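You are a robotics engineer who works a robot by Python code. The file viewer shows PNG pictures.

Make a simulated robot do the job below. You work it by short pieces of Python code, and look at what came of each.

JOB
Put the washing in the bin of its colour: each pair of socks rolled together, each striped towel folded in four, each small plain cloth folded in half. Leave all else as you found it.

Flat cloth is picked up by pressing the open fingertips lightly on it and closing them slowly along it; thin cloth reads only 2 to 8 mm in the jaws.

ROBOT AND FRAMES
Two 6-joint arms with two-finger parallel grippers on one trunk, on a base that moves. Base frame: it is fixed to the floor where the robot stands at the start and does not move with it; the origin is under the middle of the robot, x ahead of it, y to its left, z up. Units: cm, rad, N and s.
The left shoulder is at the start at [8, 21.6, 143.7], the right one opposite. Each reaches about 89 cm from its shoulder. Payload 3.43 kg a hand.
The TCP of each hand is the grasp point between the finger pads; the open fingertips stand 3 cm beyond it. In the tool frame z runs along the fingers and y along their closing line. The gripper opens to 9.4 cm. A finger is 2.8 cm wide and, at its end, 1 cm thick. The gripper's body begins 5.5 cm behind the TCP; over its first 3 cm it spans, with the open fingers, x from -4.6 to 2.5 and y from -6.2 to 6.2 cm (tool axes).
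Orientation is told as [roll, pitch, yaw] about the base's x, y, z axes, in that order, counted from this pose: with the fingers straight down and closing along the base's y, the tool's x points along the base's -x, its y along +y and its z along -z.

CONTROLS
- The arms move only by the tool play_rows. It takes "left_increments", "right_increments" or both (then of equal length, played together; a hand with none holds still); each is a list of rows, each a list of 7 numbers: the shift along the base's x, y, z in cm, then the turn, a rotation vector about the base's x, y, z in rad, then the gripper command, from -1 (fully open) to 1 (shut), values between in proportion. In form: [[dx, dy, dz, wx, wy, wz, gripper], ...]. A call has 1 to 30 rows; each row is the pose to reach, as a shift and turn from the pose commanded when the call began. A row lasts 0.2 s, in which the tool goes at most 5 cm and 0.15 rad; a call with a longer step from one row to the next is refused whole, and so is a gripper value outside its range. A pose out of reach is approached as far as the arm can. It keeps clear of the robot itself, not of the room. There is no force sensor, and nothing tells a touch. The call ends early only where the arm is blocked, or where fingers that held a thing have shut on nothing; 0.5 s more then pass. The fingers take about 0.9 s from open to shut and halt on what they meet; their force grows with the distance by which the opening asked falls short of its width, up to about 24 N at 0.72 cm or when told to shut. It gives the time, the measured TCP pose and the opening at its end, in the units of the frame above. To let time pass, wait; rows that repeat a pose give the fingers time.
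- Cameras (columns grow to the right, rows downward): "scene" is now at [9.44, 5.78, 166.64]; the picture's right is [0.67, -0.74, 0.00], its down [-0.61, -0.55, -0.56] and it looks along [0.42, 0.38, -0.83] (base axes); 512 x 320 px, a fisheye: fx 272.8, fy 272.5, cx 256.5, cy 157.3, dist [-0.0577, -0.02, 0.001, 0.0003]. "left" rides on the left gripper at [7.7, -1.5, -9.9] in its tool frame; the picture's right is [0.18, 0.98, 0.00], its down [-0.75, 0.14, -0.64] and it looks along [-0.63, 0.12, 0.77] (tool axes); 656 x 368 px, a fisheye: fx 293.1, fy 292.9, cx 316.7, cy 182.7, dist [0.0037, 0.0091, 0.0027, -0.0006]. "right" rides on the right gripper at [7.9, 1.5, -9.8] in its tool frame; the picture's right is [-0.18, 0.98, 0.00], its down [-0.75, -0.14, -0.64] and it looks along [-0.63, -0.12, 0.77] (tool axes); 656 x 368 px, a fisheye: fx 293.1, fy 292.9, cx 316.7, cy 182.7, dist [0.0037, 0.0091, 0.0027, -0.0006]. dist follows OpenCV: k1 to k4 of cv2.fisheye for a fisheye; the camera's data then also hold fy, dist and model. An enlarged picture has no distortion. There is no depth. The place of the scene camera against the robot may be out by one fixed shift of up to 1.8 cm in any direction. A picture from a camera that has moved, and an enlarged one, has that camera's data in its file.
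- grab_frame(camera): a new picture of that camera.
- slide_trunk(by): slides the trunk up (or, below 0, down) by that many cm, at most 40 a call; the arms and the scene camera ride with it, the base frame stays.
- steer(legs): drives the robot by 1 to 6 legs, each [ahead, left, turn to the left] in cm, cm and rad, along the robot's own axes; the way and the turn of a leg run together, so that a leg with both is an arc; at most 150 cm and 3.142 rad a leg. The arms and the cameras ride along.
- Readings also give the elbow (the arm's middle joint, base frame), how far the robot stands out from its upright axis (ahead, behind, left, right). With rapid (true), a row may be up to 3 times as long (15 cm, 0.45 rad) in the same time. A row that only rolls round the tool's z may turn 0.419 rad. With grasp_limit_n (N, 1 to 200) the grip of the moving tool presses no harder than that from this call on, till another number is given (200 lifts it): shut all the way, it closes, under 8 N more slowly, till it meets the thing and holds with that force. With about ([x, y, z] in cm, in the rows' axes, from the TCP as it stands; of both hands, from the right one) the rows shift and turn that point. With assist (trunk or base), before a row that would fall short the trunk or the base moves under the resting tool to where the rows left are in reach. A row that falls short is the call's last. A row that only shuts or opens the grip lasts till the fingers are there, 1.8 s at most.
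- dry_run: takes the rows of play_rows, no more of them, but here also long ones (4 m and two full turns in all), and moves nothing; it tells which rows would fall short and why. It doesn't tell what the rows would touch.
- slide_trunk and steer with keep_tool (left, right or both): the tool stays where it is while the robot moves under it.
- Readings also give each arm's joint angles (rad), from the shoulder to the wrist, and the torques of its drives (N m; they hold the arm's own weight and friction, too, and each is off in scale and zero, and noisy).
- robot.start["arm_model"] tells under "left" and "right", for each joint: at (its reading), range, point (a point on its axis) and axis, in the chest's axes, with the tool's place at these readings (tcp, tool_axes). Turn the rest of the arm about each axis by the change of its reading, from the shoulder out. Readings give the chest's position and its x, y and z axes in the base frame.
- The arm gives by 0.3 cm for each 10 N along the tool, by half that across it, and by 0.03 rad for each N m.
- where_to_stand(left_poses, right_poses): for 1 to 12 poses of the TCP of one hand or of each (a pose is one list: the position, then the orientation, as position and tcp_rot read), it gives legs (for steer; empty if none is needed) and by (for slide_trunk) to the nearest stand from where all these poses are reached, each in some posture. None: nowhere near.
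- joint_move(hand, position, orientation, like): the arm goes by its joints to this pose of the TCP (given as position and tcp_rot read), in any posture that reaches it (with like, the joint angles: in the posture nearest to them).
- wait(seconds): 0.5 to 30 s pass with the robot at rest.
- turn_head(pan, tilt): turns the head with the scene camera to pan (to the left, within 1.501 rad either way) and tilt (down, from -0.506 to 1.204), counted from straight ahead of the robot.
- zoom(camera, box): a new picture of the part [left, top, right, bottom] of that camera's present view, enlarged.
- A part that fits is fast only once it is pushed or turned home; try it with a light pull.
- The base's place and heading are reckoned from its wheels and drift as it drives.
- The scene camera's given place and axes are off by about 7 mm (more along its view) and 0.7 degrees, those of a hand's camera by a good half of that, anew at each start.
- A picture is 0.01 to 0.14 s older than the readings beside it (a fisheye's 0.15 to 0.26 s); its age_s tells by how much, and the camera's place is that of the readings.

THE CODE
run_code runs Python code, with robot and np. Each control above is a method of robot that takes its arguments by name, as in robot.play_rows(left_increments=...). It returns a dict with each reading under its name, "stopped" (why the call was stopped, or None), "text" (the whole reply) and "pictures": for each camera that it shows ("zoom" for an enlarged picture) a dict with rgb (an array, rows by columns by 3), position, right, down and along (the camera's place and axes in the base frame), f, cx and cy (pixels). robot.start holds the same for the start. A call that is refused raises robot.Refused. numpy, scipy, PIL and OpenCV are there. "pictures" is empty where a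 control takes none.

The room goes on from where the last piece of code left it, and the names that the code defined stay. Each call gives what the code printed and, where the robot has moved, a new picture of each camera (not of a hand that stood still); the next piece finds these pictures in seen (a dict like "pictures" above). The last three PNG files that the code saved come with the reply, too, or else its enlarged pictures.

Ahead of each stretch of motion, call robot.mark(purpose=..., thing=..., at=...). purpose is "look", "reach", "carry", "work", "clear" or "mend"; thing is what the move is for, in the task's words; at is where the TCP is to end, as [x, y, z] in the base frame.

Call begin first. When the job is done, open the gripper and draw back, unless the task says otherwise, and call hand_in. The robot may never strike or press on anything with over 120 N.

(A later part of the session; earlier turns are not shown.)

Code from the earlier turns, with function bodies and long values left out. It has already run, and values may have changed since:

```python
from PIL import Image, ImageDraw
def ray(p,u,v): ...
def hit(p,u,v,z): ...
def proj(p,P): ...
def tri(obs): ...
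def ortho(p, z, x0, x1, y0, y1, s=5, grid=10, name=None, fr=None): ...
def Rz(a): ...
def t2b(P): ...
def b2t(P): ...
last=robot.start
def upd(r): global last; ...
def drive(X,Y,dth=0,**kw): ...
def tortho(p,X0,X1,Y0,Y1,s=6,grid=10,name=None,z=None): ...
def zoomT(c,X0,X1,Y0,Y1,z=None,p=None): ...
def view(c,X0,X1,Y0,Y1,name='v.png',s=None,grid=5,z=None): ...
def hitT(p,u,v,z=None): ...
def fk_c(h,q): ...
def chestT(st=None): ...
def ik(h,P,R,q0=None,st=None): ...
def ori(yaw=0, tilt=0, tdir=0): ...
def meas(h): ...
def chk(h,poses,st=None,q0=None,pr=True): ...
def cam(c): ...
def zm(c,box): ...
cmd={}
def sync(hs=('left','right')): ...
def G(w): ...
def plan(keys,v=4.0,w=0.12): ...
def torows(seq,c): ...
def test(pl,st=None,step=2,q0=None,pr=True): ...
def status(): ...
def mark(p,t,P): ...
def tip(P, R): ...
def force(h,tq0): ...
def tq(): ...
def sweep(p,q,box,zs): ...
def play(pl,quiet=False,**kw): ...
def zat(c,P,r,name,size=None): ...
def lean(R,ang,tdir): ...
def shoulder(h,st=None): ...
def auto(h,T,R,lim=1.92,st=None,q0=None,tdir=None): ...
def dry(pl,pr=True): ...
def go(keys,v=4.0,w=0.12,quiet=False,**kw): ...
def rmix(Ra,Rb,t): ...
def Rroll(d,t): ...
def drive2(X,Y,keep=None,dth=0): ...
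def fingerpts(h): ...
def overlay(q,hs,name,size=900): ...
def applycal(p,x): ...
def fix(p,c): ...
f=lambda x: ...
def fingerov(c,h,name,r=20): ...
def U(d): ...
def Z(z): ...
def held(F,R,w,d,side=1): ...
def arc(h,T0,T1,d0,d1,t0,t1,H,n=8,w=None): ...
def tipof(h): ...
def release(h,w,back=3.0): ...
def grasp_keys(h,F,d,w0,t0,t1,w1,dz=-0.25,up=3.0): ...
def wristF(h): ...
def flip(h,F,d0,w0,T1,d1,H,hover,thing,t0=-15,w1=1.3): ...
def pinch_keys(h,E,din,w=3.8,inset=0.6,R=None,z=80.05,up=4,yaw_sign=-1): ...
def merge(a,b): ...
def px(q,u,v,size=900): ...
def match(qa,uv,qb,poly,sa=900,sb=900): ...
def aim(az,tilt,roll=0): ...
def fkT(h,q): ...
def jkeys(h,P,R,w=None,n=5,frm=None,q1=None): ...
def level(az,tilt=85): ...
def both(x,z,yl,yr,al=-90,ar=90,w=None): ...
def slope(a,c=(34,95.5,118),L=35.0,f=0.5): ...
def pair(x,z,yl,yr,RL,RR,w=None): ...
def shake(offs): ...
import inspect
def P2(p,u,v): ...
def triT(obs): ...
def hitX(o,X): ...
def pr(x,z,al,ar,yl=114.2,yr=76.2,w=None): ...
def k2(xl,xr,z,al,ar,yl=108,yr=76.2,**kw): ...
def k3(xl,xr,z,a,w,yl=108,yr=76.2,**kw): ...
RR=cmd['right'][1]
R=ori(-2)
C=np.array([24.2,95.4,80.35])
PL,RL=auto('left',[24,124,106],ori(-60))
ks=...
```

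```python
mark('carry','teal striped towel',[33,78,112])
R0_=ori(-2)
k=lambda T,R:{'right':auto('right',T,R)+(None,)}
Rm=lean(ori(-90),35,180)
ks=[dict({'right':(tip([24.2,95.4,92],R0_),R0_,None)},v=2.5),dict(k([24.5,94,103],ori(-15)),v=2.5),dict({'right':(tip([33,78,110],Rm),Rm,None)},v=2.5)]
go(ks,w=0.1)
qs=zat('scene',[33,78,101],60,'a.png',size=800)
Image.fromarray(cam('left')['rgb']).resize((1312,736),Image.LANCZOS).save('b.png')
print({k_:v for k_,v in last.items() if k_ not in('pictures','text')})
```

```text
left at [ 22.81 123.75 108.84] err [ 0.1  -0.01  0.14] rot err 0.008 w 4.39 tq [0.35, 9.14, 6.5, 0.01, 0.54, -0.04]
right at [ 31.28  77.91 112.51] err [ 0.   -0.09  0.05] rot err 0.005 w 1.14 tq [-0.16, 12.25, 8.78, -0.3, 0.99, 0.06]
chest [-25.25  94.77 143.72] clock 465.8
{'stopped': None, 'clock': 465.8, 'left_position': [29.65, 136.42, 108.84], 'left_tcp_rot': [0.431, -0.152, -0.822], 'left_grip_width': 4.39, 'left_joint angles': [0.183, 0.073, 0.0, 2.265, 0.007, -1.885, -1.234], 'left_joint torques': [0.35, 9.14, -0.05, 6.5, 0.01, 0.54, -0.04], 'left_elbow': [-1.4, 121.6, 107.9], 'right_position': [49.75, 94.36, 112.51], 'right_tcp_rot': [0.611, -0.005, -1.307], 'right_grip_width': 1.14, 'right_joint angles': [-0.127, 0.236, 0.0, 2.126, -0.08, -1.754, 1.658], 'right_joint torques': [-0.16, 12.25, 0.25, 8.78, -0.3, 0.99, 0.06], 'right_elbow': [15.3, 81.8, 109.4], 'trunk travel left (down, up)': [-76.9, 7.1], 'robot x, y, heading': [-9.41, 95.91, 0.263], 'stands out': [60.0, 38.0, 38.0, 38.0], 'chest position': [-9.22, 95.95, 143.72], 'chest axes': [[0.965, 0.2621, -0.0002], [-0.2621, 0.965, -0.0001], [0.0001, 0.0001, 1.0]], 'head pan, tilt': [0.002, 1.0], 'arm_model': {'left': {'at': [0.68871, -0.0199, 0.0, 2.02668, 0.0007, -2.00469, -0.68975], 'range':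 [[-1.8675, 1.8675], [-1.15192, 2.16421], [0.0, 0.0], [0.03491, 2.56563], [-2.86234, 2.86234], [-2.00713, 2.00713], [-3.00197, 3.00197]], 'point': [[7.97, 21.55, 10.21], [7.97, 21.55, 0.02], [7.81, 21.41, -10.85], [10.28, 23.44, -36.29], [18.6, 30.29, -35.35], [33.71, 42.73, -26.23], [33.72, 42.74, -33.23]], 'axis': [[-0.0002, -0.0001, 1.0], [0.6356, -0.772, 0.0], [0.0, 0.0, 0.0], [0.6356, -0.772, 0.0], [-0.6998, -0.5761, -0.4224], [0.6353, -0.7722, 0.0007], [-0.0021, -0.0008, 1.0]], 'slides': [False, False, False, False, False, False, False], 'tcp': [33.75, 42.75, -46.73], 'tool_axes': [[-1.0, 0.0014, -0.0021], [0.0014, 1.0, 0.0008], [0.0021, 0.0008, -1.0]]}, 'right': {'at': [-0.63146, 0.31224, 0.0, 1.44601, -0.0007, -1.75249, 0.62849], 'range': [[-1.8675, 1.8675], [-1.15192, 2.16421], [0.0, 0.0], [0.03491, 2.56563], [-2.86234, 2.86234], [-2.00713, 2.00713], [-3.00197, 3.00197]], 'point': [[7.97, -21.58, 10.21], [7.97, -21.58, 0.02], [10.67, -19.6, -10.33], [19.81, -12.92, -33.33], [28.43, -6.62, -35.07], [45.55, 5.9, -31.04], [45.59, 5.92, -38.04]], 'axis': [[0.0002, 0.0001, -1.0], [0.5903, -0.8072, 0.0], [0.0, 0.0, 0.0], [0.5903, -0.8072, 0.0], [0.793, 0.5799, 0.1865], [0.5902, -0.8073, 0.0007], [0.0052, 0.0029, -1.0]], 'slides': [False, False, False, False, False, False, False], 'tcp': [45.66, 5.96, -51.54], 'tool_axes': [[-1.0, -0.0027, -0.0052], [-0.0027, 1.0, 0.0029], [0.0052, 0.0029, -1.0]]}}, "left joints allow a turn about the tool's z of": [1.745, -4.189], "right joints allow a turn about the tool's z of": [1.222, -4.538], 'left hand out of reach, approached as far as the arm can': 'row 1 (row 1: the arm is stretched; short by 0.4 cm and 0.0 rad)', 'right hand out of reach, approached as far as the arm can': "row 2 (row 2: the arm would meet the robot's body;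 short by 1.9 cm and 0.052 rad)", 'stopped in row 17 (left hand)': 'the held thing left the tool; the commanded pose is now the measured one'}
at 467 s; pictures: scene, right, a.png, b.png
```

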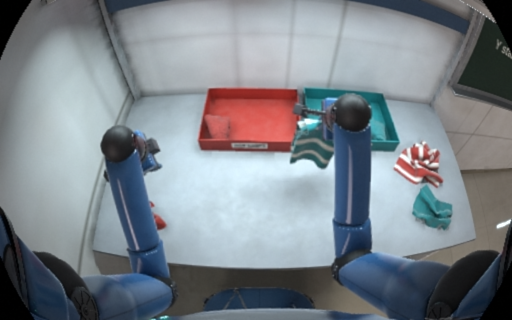

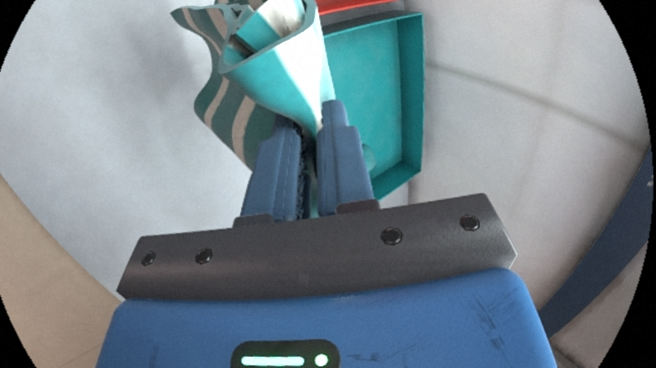

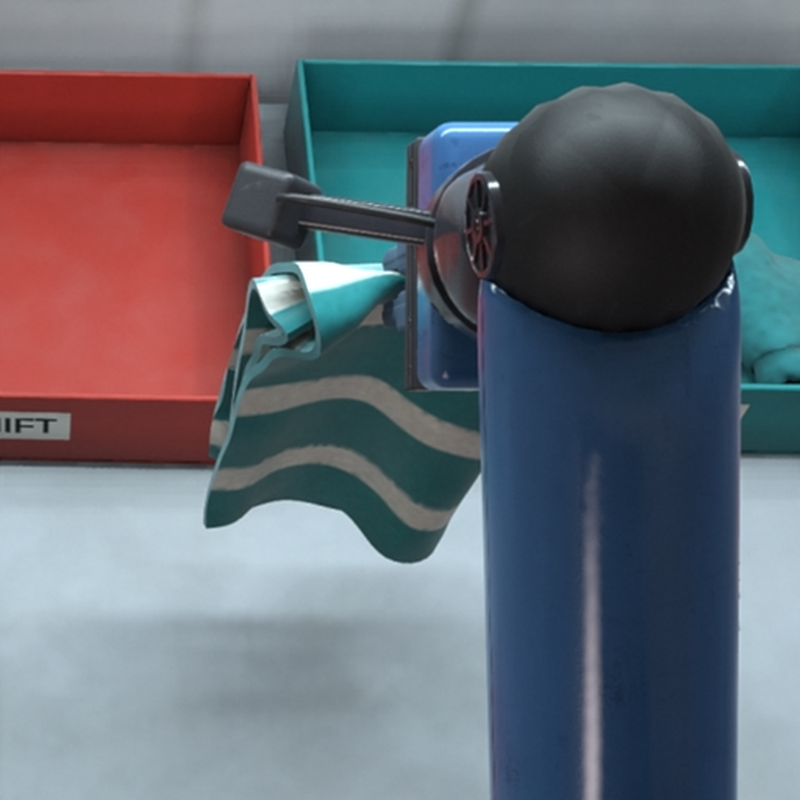

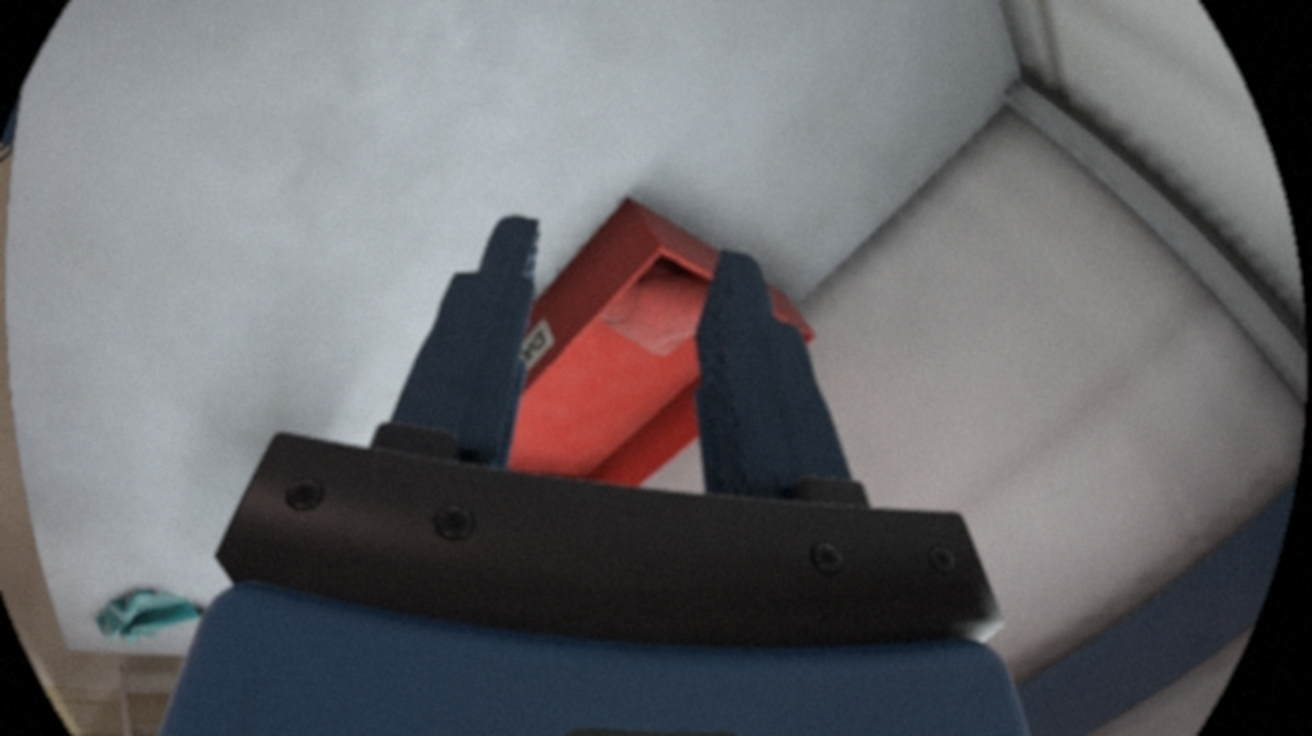

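```python
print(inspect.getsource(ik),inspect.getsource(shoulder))
path=[([45,68,112],55),([63,68,108],60),([64,68,100],58),([60,68,92],48),([55,68,86],36),([52.5,68,83],30)]
for st in [(-25.2,94.8,143.7),(-22,94.8,135.7),(-22,92,131.7),(-22,92,127.7),(-25.2,94.8,123.7)]:
    out=[]
    for T,a in path:
        R=lean(ori(-90),a,180)
        try:
            q_,e=ik('right',tip(T,R),R,None,st);out.append((round(e,1),round(q_[3],2),round(q_[5],2)))
        except Exception as ex: out.append(str(ex));break
    print(st,out)
q=view('scene',40,80,35,85,'a.png',z=87.1)
```

```text
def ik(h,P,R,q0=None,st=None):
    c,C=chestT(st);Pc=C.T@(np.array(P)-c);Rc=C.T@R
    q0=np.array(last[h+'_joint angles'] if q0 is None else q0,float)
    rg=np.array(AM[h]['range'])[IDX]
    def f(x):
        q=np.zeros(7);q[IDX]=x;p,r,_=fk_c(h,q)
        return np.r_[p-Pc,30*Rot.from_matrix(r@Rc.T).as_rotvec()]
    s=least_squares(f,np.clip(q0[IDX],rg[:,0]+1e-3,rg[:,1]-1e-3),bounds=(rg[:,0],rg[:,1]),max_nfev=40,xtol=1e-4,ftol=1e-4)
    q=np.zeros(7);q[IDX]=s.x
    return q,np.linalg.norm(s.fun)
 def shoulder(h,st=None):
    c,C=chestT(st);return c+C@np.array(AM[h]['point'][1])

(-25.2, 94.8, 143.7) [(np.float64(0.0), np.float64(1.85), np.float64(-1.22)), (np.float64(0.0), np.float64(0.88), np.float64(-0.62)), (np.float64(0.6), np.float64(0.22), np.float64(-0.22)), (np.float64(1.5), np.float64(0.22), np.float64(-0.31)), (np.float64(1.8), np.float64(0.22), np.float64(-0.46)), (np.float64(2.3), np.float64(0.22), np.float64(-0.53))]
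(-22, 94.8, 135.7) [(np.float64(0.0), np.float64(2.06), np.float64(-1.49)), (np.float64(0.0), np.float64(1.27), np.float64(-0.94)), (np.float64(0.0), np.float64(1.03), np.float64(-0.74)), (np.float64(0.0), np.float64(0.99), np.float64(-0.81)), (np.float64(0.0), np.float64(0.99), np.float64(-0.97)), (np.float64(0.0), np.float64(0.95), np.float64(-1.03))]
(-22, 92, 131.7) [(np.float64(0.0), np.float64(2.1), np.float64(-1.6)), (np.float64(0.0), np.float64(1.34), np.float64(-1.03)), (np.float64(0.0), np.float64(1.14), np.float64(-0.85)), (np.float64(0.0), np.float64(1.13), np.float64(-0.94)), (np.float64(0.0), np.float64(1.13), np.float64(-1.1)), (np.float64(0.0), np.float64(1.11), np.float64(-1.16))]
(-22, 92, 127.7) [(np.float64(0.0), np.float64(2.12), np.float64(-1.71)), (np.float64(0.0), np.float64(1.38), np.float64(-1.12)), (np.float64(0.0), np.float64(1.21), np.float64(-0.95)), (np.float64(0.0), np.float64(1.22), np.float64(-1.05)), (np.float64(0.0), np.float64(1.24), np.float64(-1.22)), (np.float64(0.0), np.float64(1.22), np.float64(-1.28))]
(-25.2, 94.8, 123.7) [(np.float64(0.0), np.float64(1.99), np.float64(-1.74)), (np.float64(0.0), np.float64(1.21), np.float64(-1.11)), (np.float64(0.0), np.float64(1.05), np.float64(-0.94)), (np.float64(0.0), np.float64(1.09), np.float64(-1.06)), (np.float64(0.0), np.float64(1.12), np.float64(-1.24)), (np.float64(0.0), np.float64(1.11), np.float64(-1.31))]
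at 470 s; pictures: a.png
```

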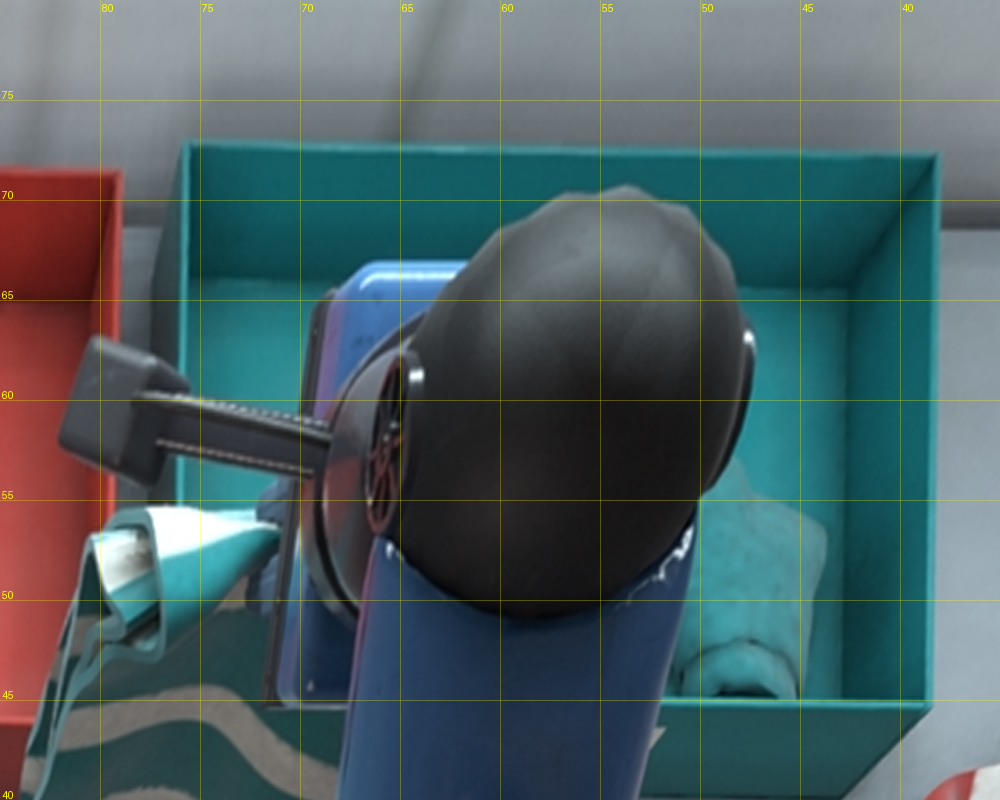

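```python
mark('carry','teal striped towel',[52,66.5,86])
def kr(T,a,w=None,yaw=-90,**kw):
    R=lean(ori(yaw),a,180);return dict({'right':(tip(T,R),R,w)},**kw)
go([kr([46,69,111],48,v=3),kr([58,66.5,108],55,v=3)])
upd(robot.slide_trunk(by=-8,keep_tool='right'));sync();status()
qs=zat('scene',[58,68,92],50,'a.png',size=800)
pR=cam('right');pL=cam('left')
Image.fromarray(pR['rgb']).resize((1312,736),Image.LANCZOS).save('b.png')
ql=zat('left',[58,68,95],70,'c.png',size=800)
```

```text
left at [ 22.8  123.74 108.83] err [ 0.1  -0.02  0.13] rot err 0.008 w 4.39 tq [0.51, 9.37, 6.31, 0.03, 0.52, -0.07]
right at [ 55.53  66.4  109.78] err [-0.01 -0.1   0.06] rot err 0.012 w 1.11 tq [-0.09, 20.67, 11.13, 0.02, 1.46, -0.01]
chest [-25.25  94.76 143.72] clock 472.4
left at [ 22.78 123.7  100.79] err [0. 0. 0.] rot err 0.000 w 4.39 tq [0.73, 9.54, 6.71, 0.07, 0.48, -0.1]
right at [ 55.64  66.46 109.77] err [0. 0. 0.] rot err 0.000 w 1.11 tq [0.08, 22.34, 10.86, 0.01, 1.59, -0.03]
chest [-25.2   94.76 135.69] clock 474.2
at 476 s; pictures: scene, right, left, a.png, b.png, c.png
```

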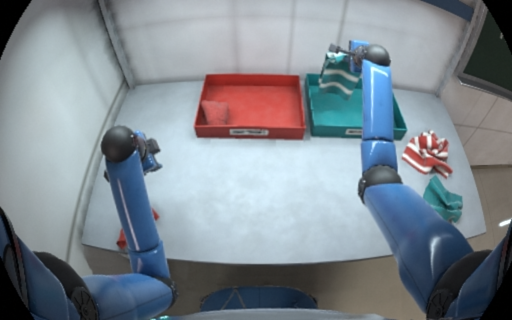

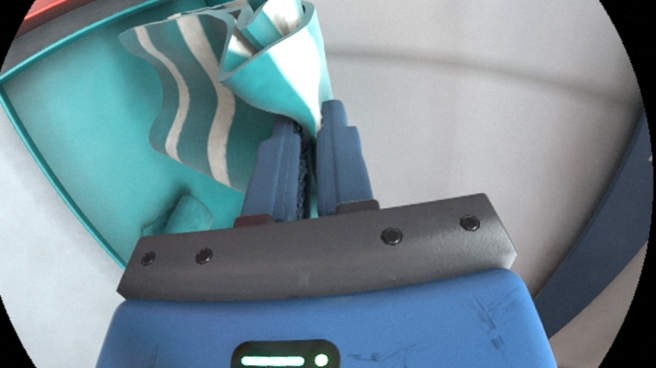

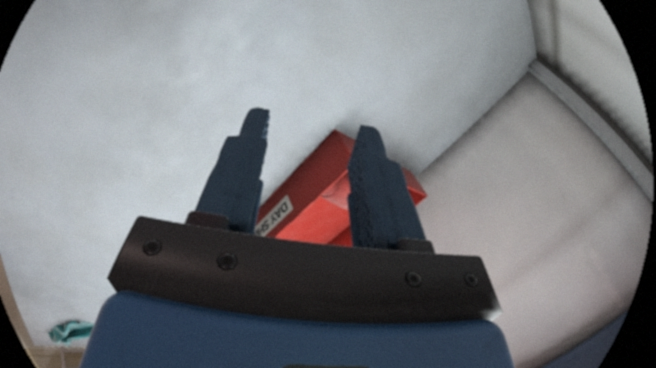

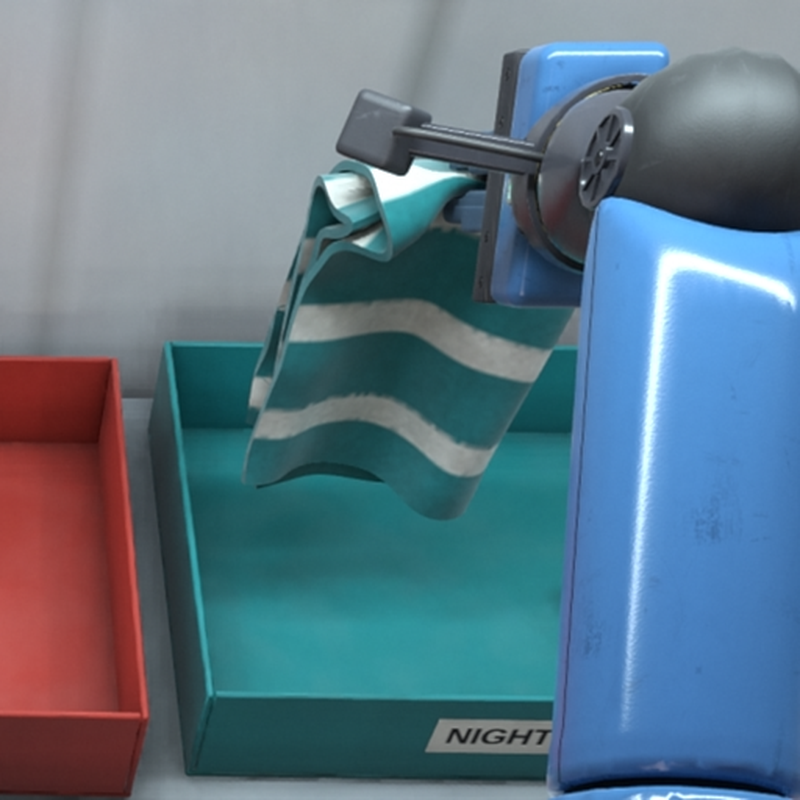

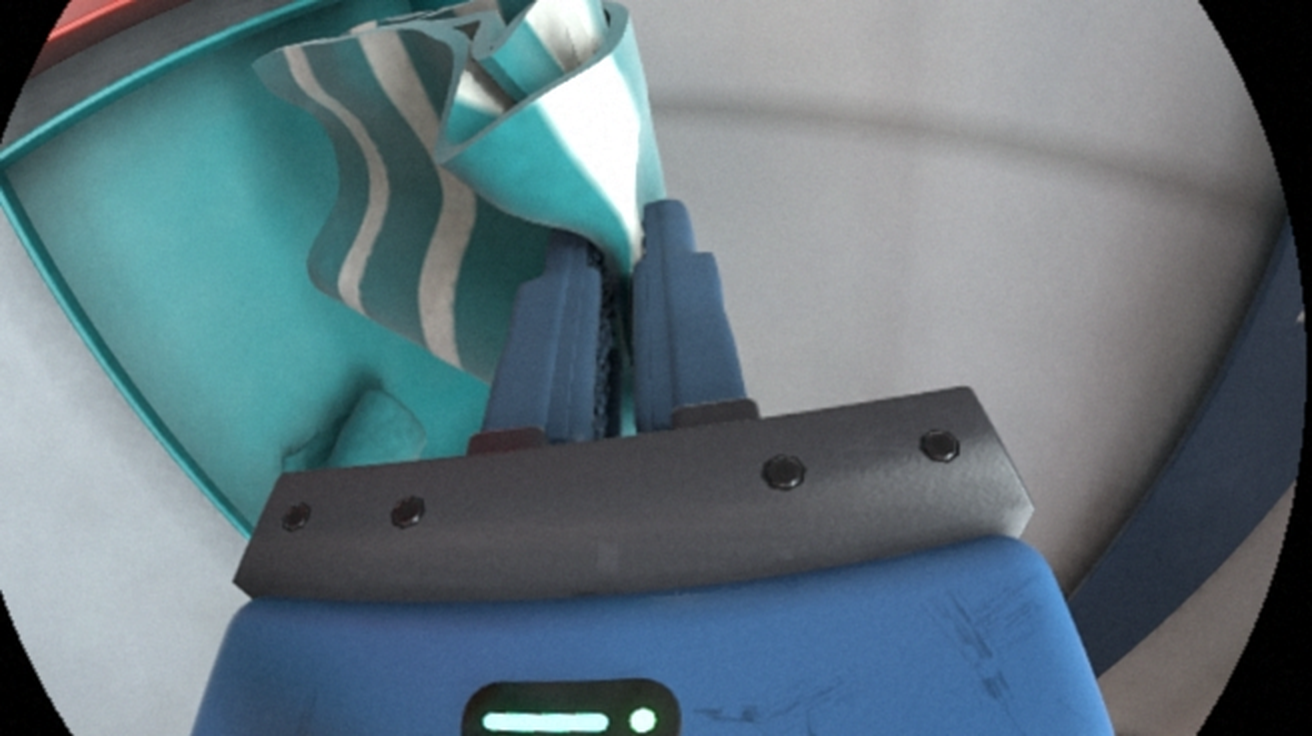

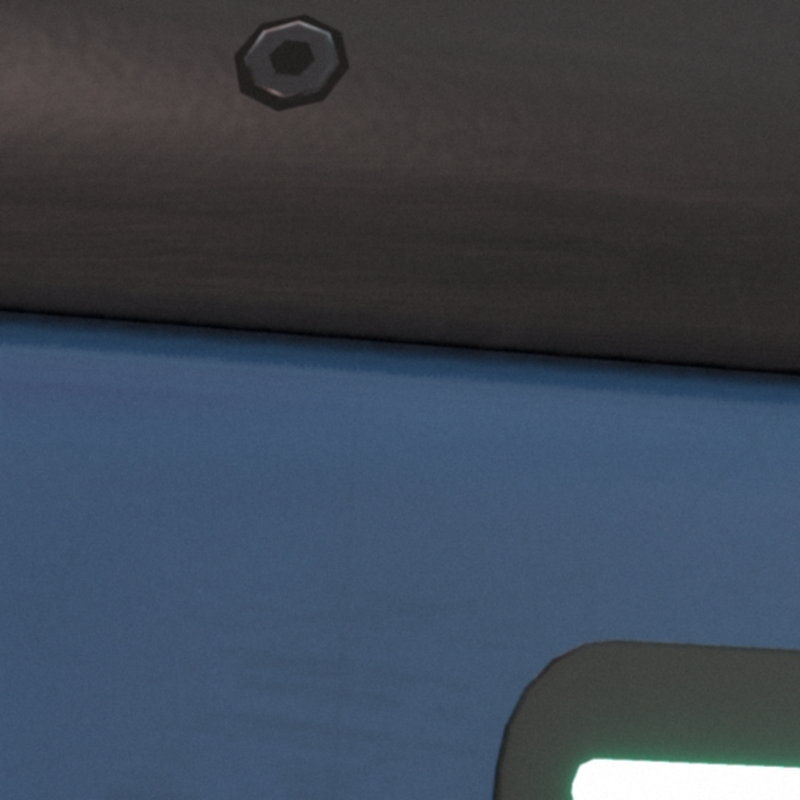

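```python
print('near end left',triT([px(qs,245,481,800),P2(pR,252,64)]))
print('near end right',triT([px(qs,455,519,800),P2(pR,312,280)]))
print('ridge left',triT([px(qs,385,260,800),P2(pR,440,163)]))
for uv in [(167,343),(212,693)]: print(np.round(hitT(*px(qs,*uv,800),z=87.1),1))
```

```text
near end left (array([57. , 73.9, 91. ]), array([0.23, 0.23]))
near end right (array([56.2, 62.5, 88.8]), array([0.66, 0.66]))
ridge left (array([ 54.3,  70.7, 106.9]), array([0.03, 0.03]))
[72.8 75.7 87.1]
[45.4 76.  87.1]
at 476 s; pictures: none, as the robot has not moved
```

```python
drive2(-21.7,94.0)
ks=[kr([65,65,103],58,v=2),kr([70,65,101],62,v=2),kr([69.5,65,98.5],62,v=1.5),kr([63.5,65,95],55,v=2),kr([57.5,65,89.8],44,v=2),kr([53,65,85.2],32,v=2),kr([52.2,65,83.2],28,v=1.5)]
go(ks)
qs=zat('scene',[60,66,83],40,'a.png',size=800)
pR=cam('right')
Image.fromarray(pR['rgb']).resize((1312,736),Image.LANCZOS).save('b.png')
```

```text
left at [ 26.54 122.84 100.8 ] err [0. 0. 0.] rot err 0.000 w 4.39 tq [0.43, 9.09, 6.42, 0.01, 0.54, -0.06]
right at [ 59.28  65.58 109.69] err [0. 0. 0.] rot err 0.000 w 1.11 tq [0.08, 21.48, 10.5, 0.08, 1.67, -0.06]
chest [-21.5   93.92 135.74] clock 480.0
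left at [ 26.5  122.86 100.81] err [-0.04  0.02  0.01] rot err 0.002 w 4.39 tq [0.43, 8.96, 6.39, 0.02, 0.55, -0.06]
right at [50.79 65.02 85.92] err [-0.    0.02  0.07] rot err 0.003 w 1.03 tq [-0.24, 18.43, 9.68, -0.06, 0.65, -0.02]
chest [-21.55  93.94 135.74] clock 484.5
at 485 s; pictures: scene, right, left, a.png, b.png
```

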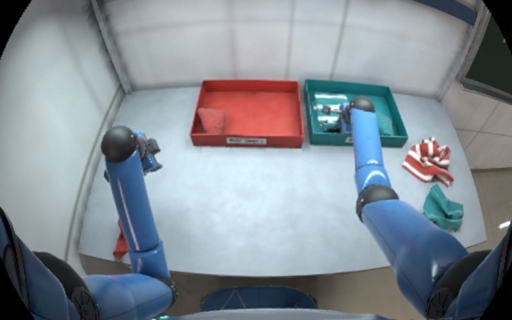

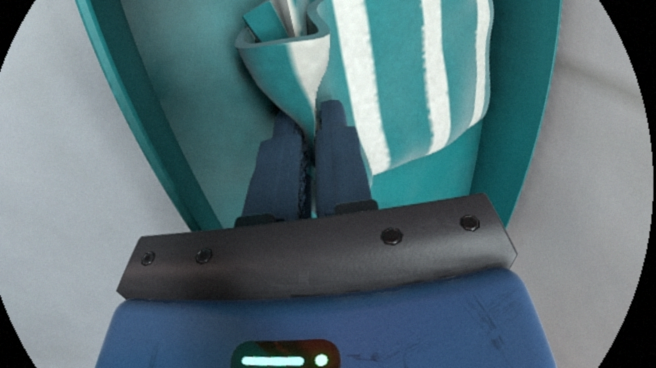

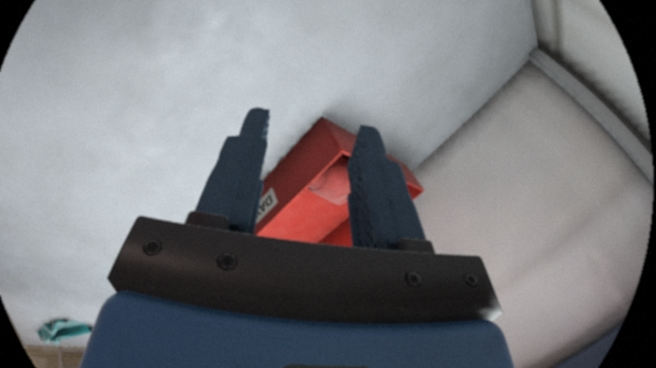

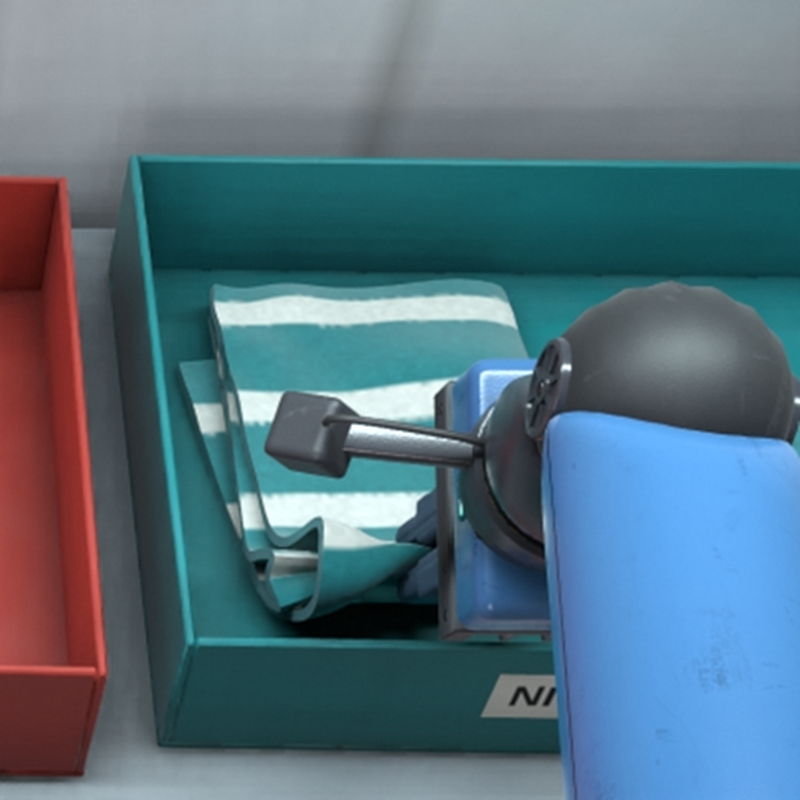

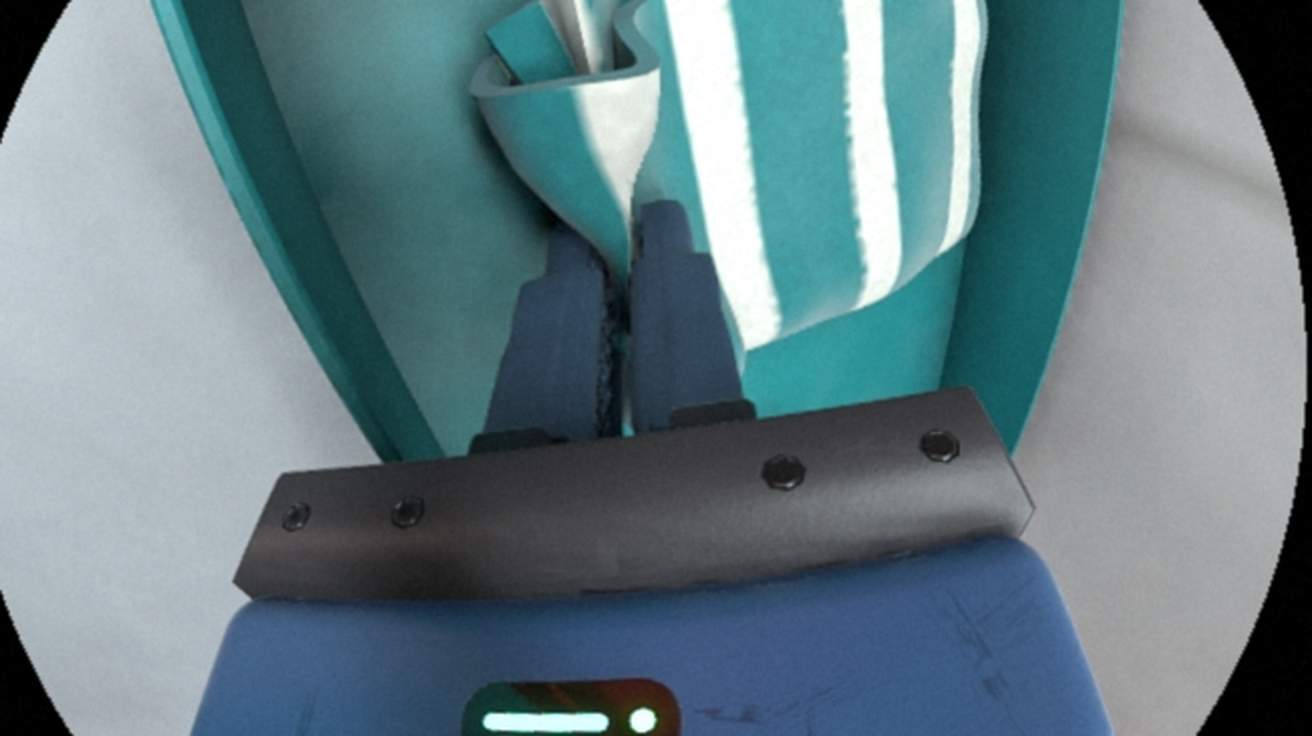

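```python
print('bottom corner',np.round(hitT(*px(qs,178,364,800),z=80.7),1))
print('top corner',np.round(hitT(*px(qs,213,286,800),z=81.6),1),np.round(hitT(*px(qs,213,286,800),z=82.5),1))
print('top right',triT([px(qs,495,284,800),P2(pR,972,232)]))
print('bin floor corner',np.round(hitT(*px(qs,155,270,800),z=80.3),1))
print('loop',triT([px(qs,322,519,800),P2(pR,659,72)]),triT([px(qs,305,620,800),P2(pR,473,93)]))
qs=zat('scene',[60,72,82],20,'a.png',size=900)
```

```text
bottom corner [66.4 73.3 80.7]
top corner [70.5 71.3 81.6] [69.5 71.6 82.5]
top right (array([70.7, 58.3, 81.6]), array([0.12, 0.12]))
bin floor corner [72.9 73.6 80.3]
loop (array([52.2, 70. , 86.3]), array([0.14, 0.14])) (array([49.7, 70.2, 83. ]), array([0., 0.]))
at 485 s; pictures: a.png
```

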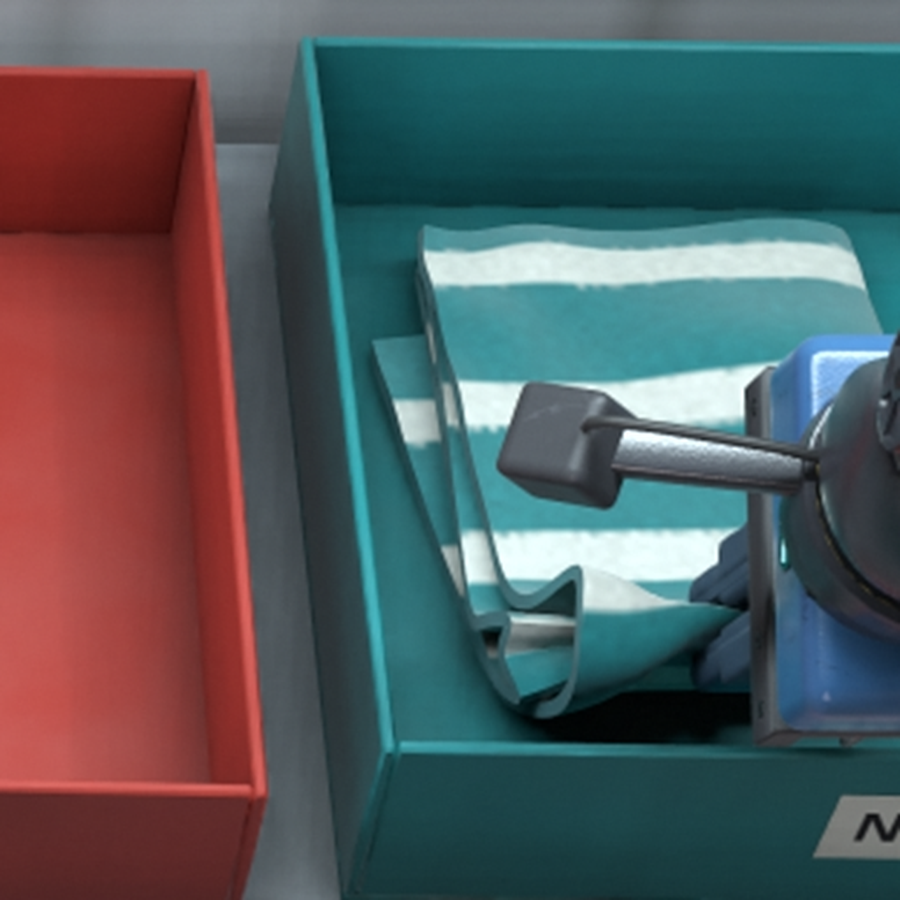

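```python
mark('work','teal striped towel',[49.5,65.5,90])
go([kr([52.5,65.3,86.3],42,v=1.5),kr([52,65.8,89],64,v=1.5)],w=0.1)
qs=zat('scene',[60,70,83],26,'a.png',size=900)
pR=cam('right')
Image.fromarray(pR['rgb']).resize((1312,736),Image.LANCZOS).save('b.png')
```

```text
left at [ 26.53 122.86 100.8 ] err [-0.01  0.01  0.  ] rot err 0.002 w 4.39 tq [0.4, 9.04, 6.46, 0.03, 0.55, -0.06]
right at [49.25 65.77 90.3 ] err [-0.05 -0.03 -0.02] rot err 0.001 w 0.87 tq [-0.16, 15.35, 10.58, 0.04, 1.35, -0.01]
chest [-21.51  93.93 135.74] clock 486.7
at 487 s; pictures: scene, right, a.png, b.png
```

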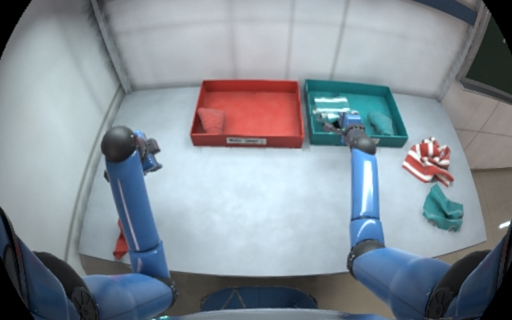

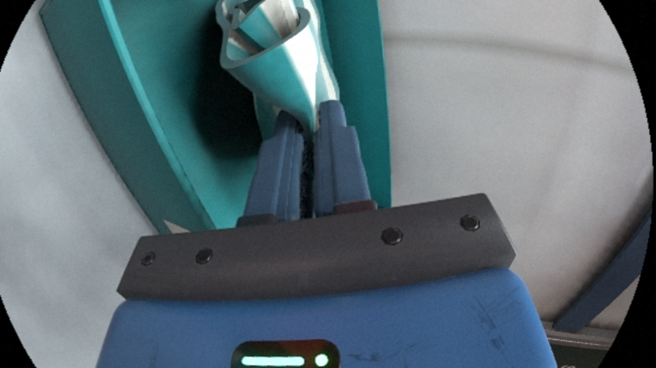

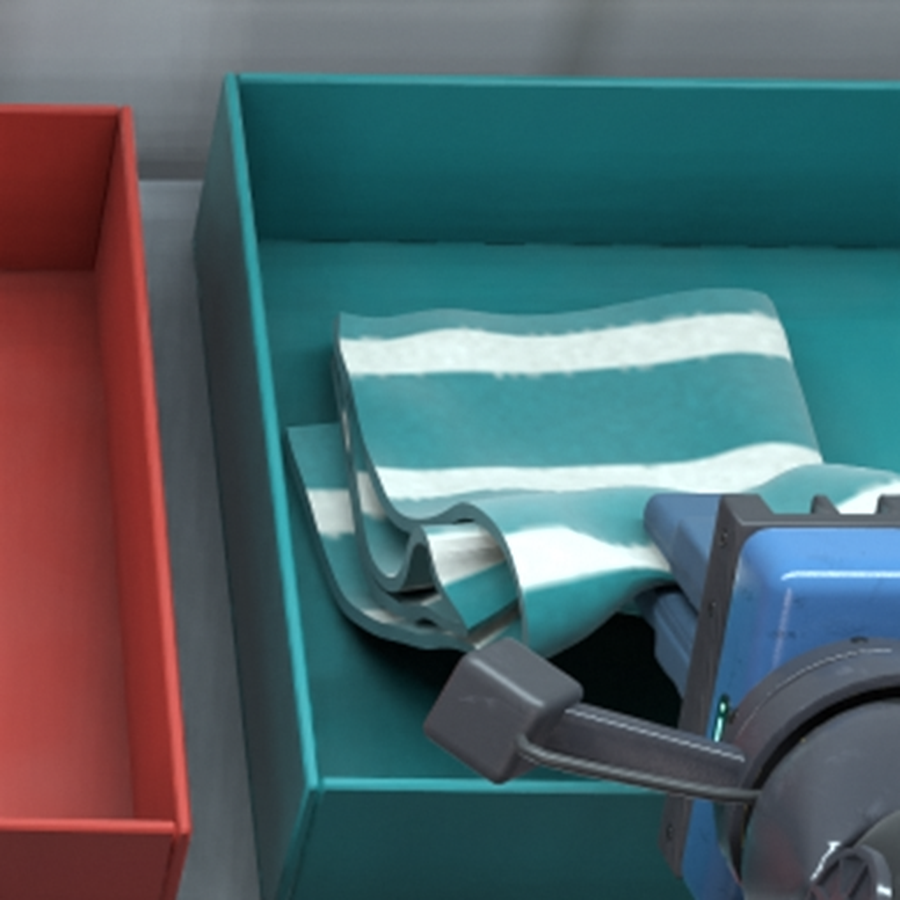

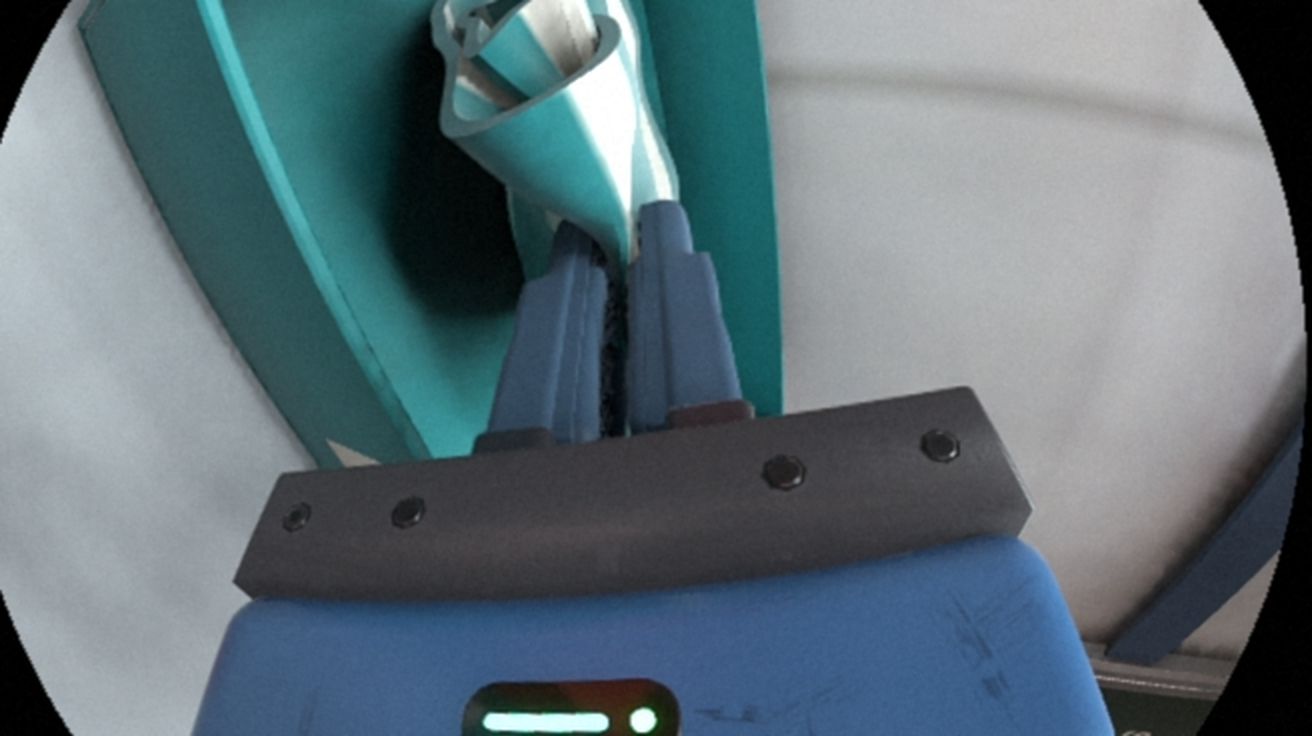

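```python
for st in [(-21.5,93.9,135.7),(-21.5,93.9,130.7),(-21.5,93.9,126.7)]:
    out=[]
    for T,a in [([72,66,101],70),([73.5,66,101],75),([73.5,66,98.5],75),([67,66,94.5],66)]:
        R=lean(ori(-90),a,180);q_,e=ik('right',tip(T,R),R,None,st);out.append((round(float(e),1),round(float(q_[3]),2),round(float(q_[5]),2)))
    print(st,out)
q2=zat('right',tipof('right'),90,'b.png',size=900)
qs=zat('scene',[53,66,88],16,'a.png',size=900)
```

```text
(-21.5, 93.9, 135.7) [(0.7, 0.22, -0.12), (2.3, 0.22, -0.09), (3.3, 0.22, -0.1), (0.0, 0.58, -0.26)]
(-21.5, 93.9, 130.7) [(0.0, 0.57, -0.34), (0.4, 0.22, -0.1), (1.3, 0.22, -0.09), (0.0, 0.84, -0.46)]
(-21.5, 93.9, 126.7) [(0.0, 0.73, -0.48), (0.0, 0.53, -0.27), (0.0, 0.31, -0.14), (0.0, 0.98, -0.58)]
at 487 s; pictures: b.png, a.png
```

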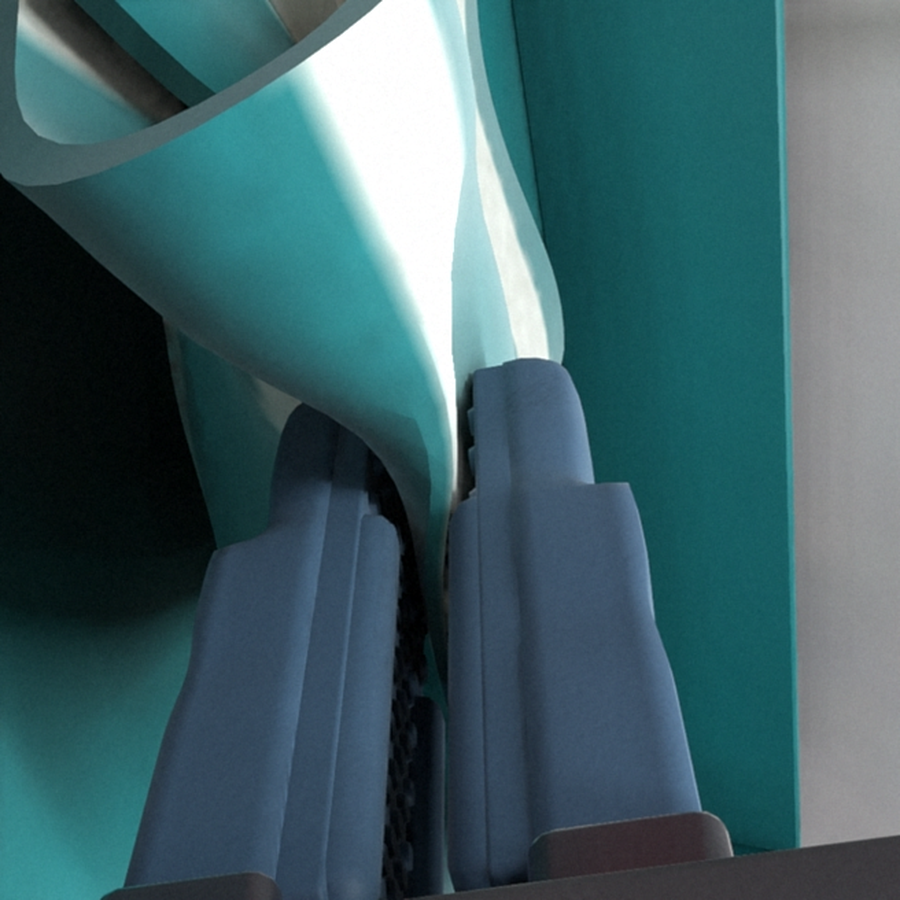

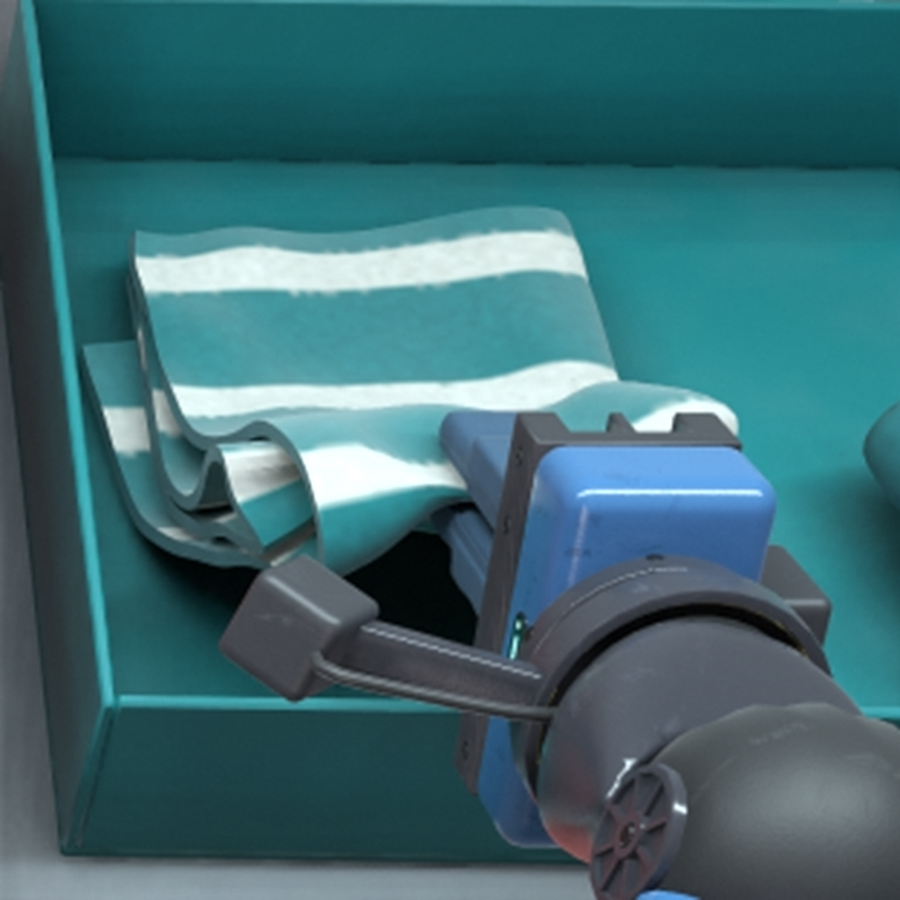

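```python
mark('mend','teal striped towel',[70,66,102])
upd(robot.slide_trunk(by=-9.5,keep_tool='right'));sync();status()
go([kr([55,65.5,96],60,v=2.5),kr([62,65,102.5],62,v=2.5),kr([69,65,102.5],68,v=2),kr([73,65,101.3],72,v=1.5)])
qs=zat('scene',[68,68,88],30,'a.png',size=900)
pR=cam('right')
Image.fromarray(pR['rgb']).resize((1312,736),Image.LANCZOS).save('b.png')
```

```text
left at [ 26.57 122.84  91.34] err [0. 0. 0.] rot err 0.000 w 4.39 tq [0.46, 8.59, 6.31, 0.01, 0.65, -0.06]
right at [49.32 65.78 90.31] err [0. 0. 0.] rot err 0.000 w 0.87 tq [-0.39, 14.9, 10.99, 0.05, 1.41, -0.02]
chest [-21.53  93.93 126.29] clock 488.9
left at [ 26.56 122.84  91.31] err [-0.01  0.   -0.03] rot err 0.000 w 4.39 tq [0.34, 9.27, 6.5, 0.03, 0.54, -0.05]
right at [ 70.17  65.06 102.22] err [ 0.02  0.06 -0.01] rot err 0.002 w 0.77 tq [0.01, 25.45, 10.56, 0.19, 1.75, -0.07]
chest [-21.53  93.92 126.29] clock 492.3
at 493 s; pictures: scene, right, left, a.png, b.png
```

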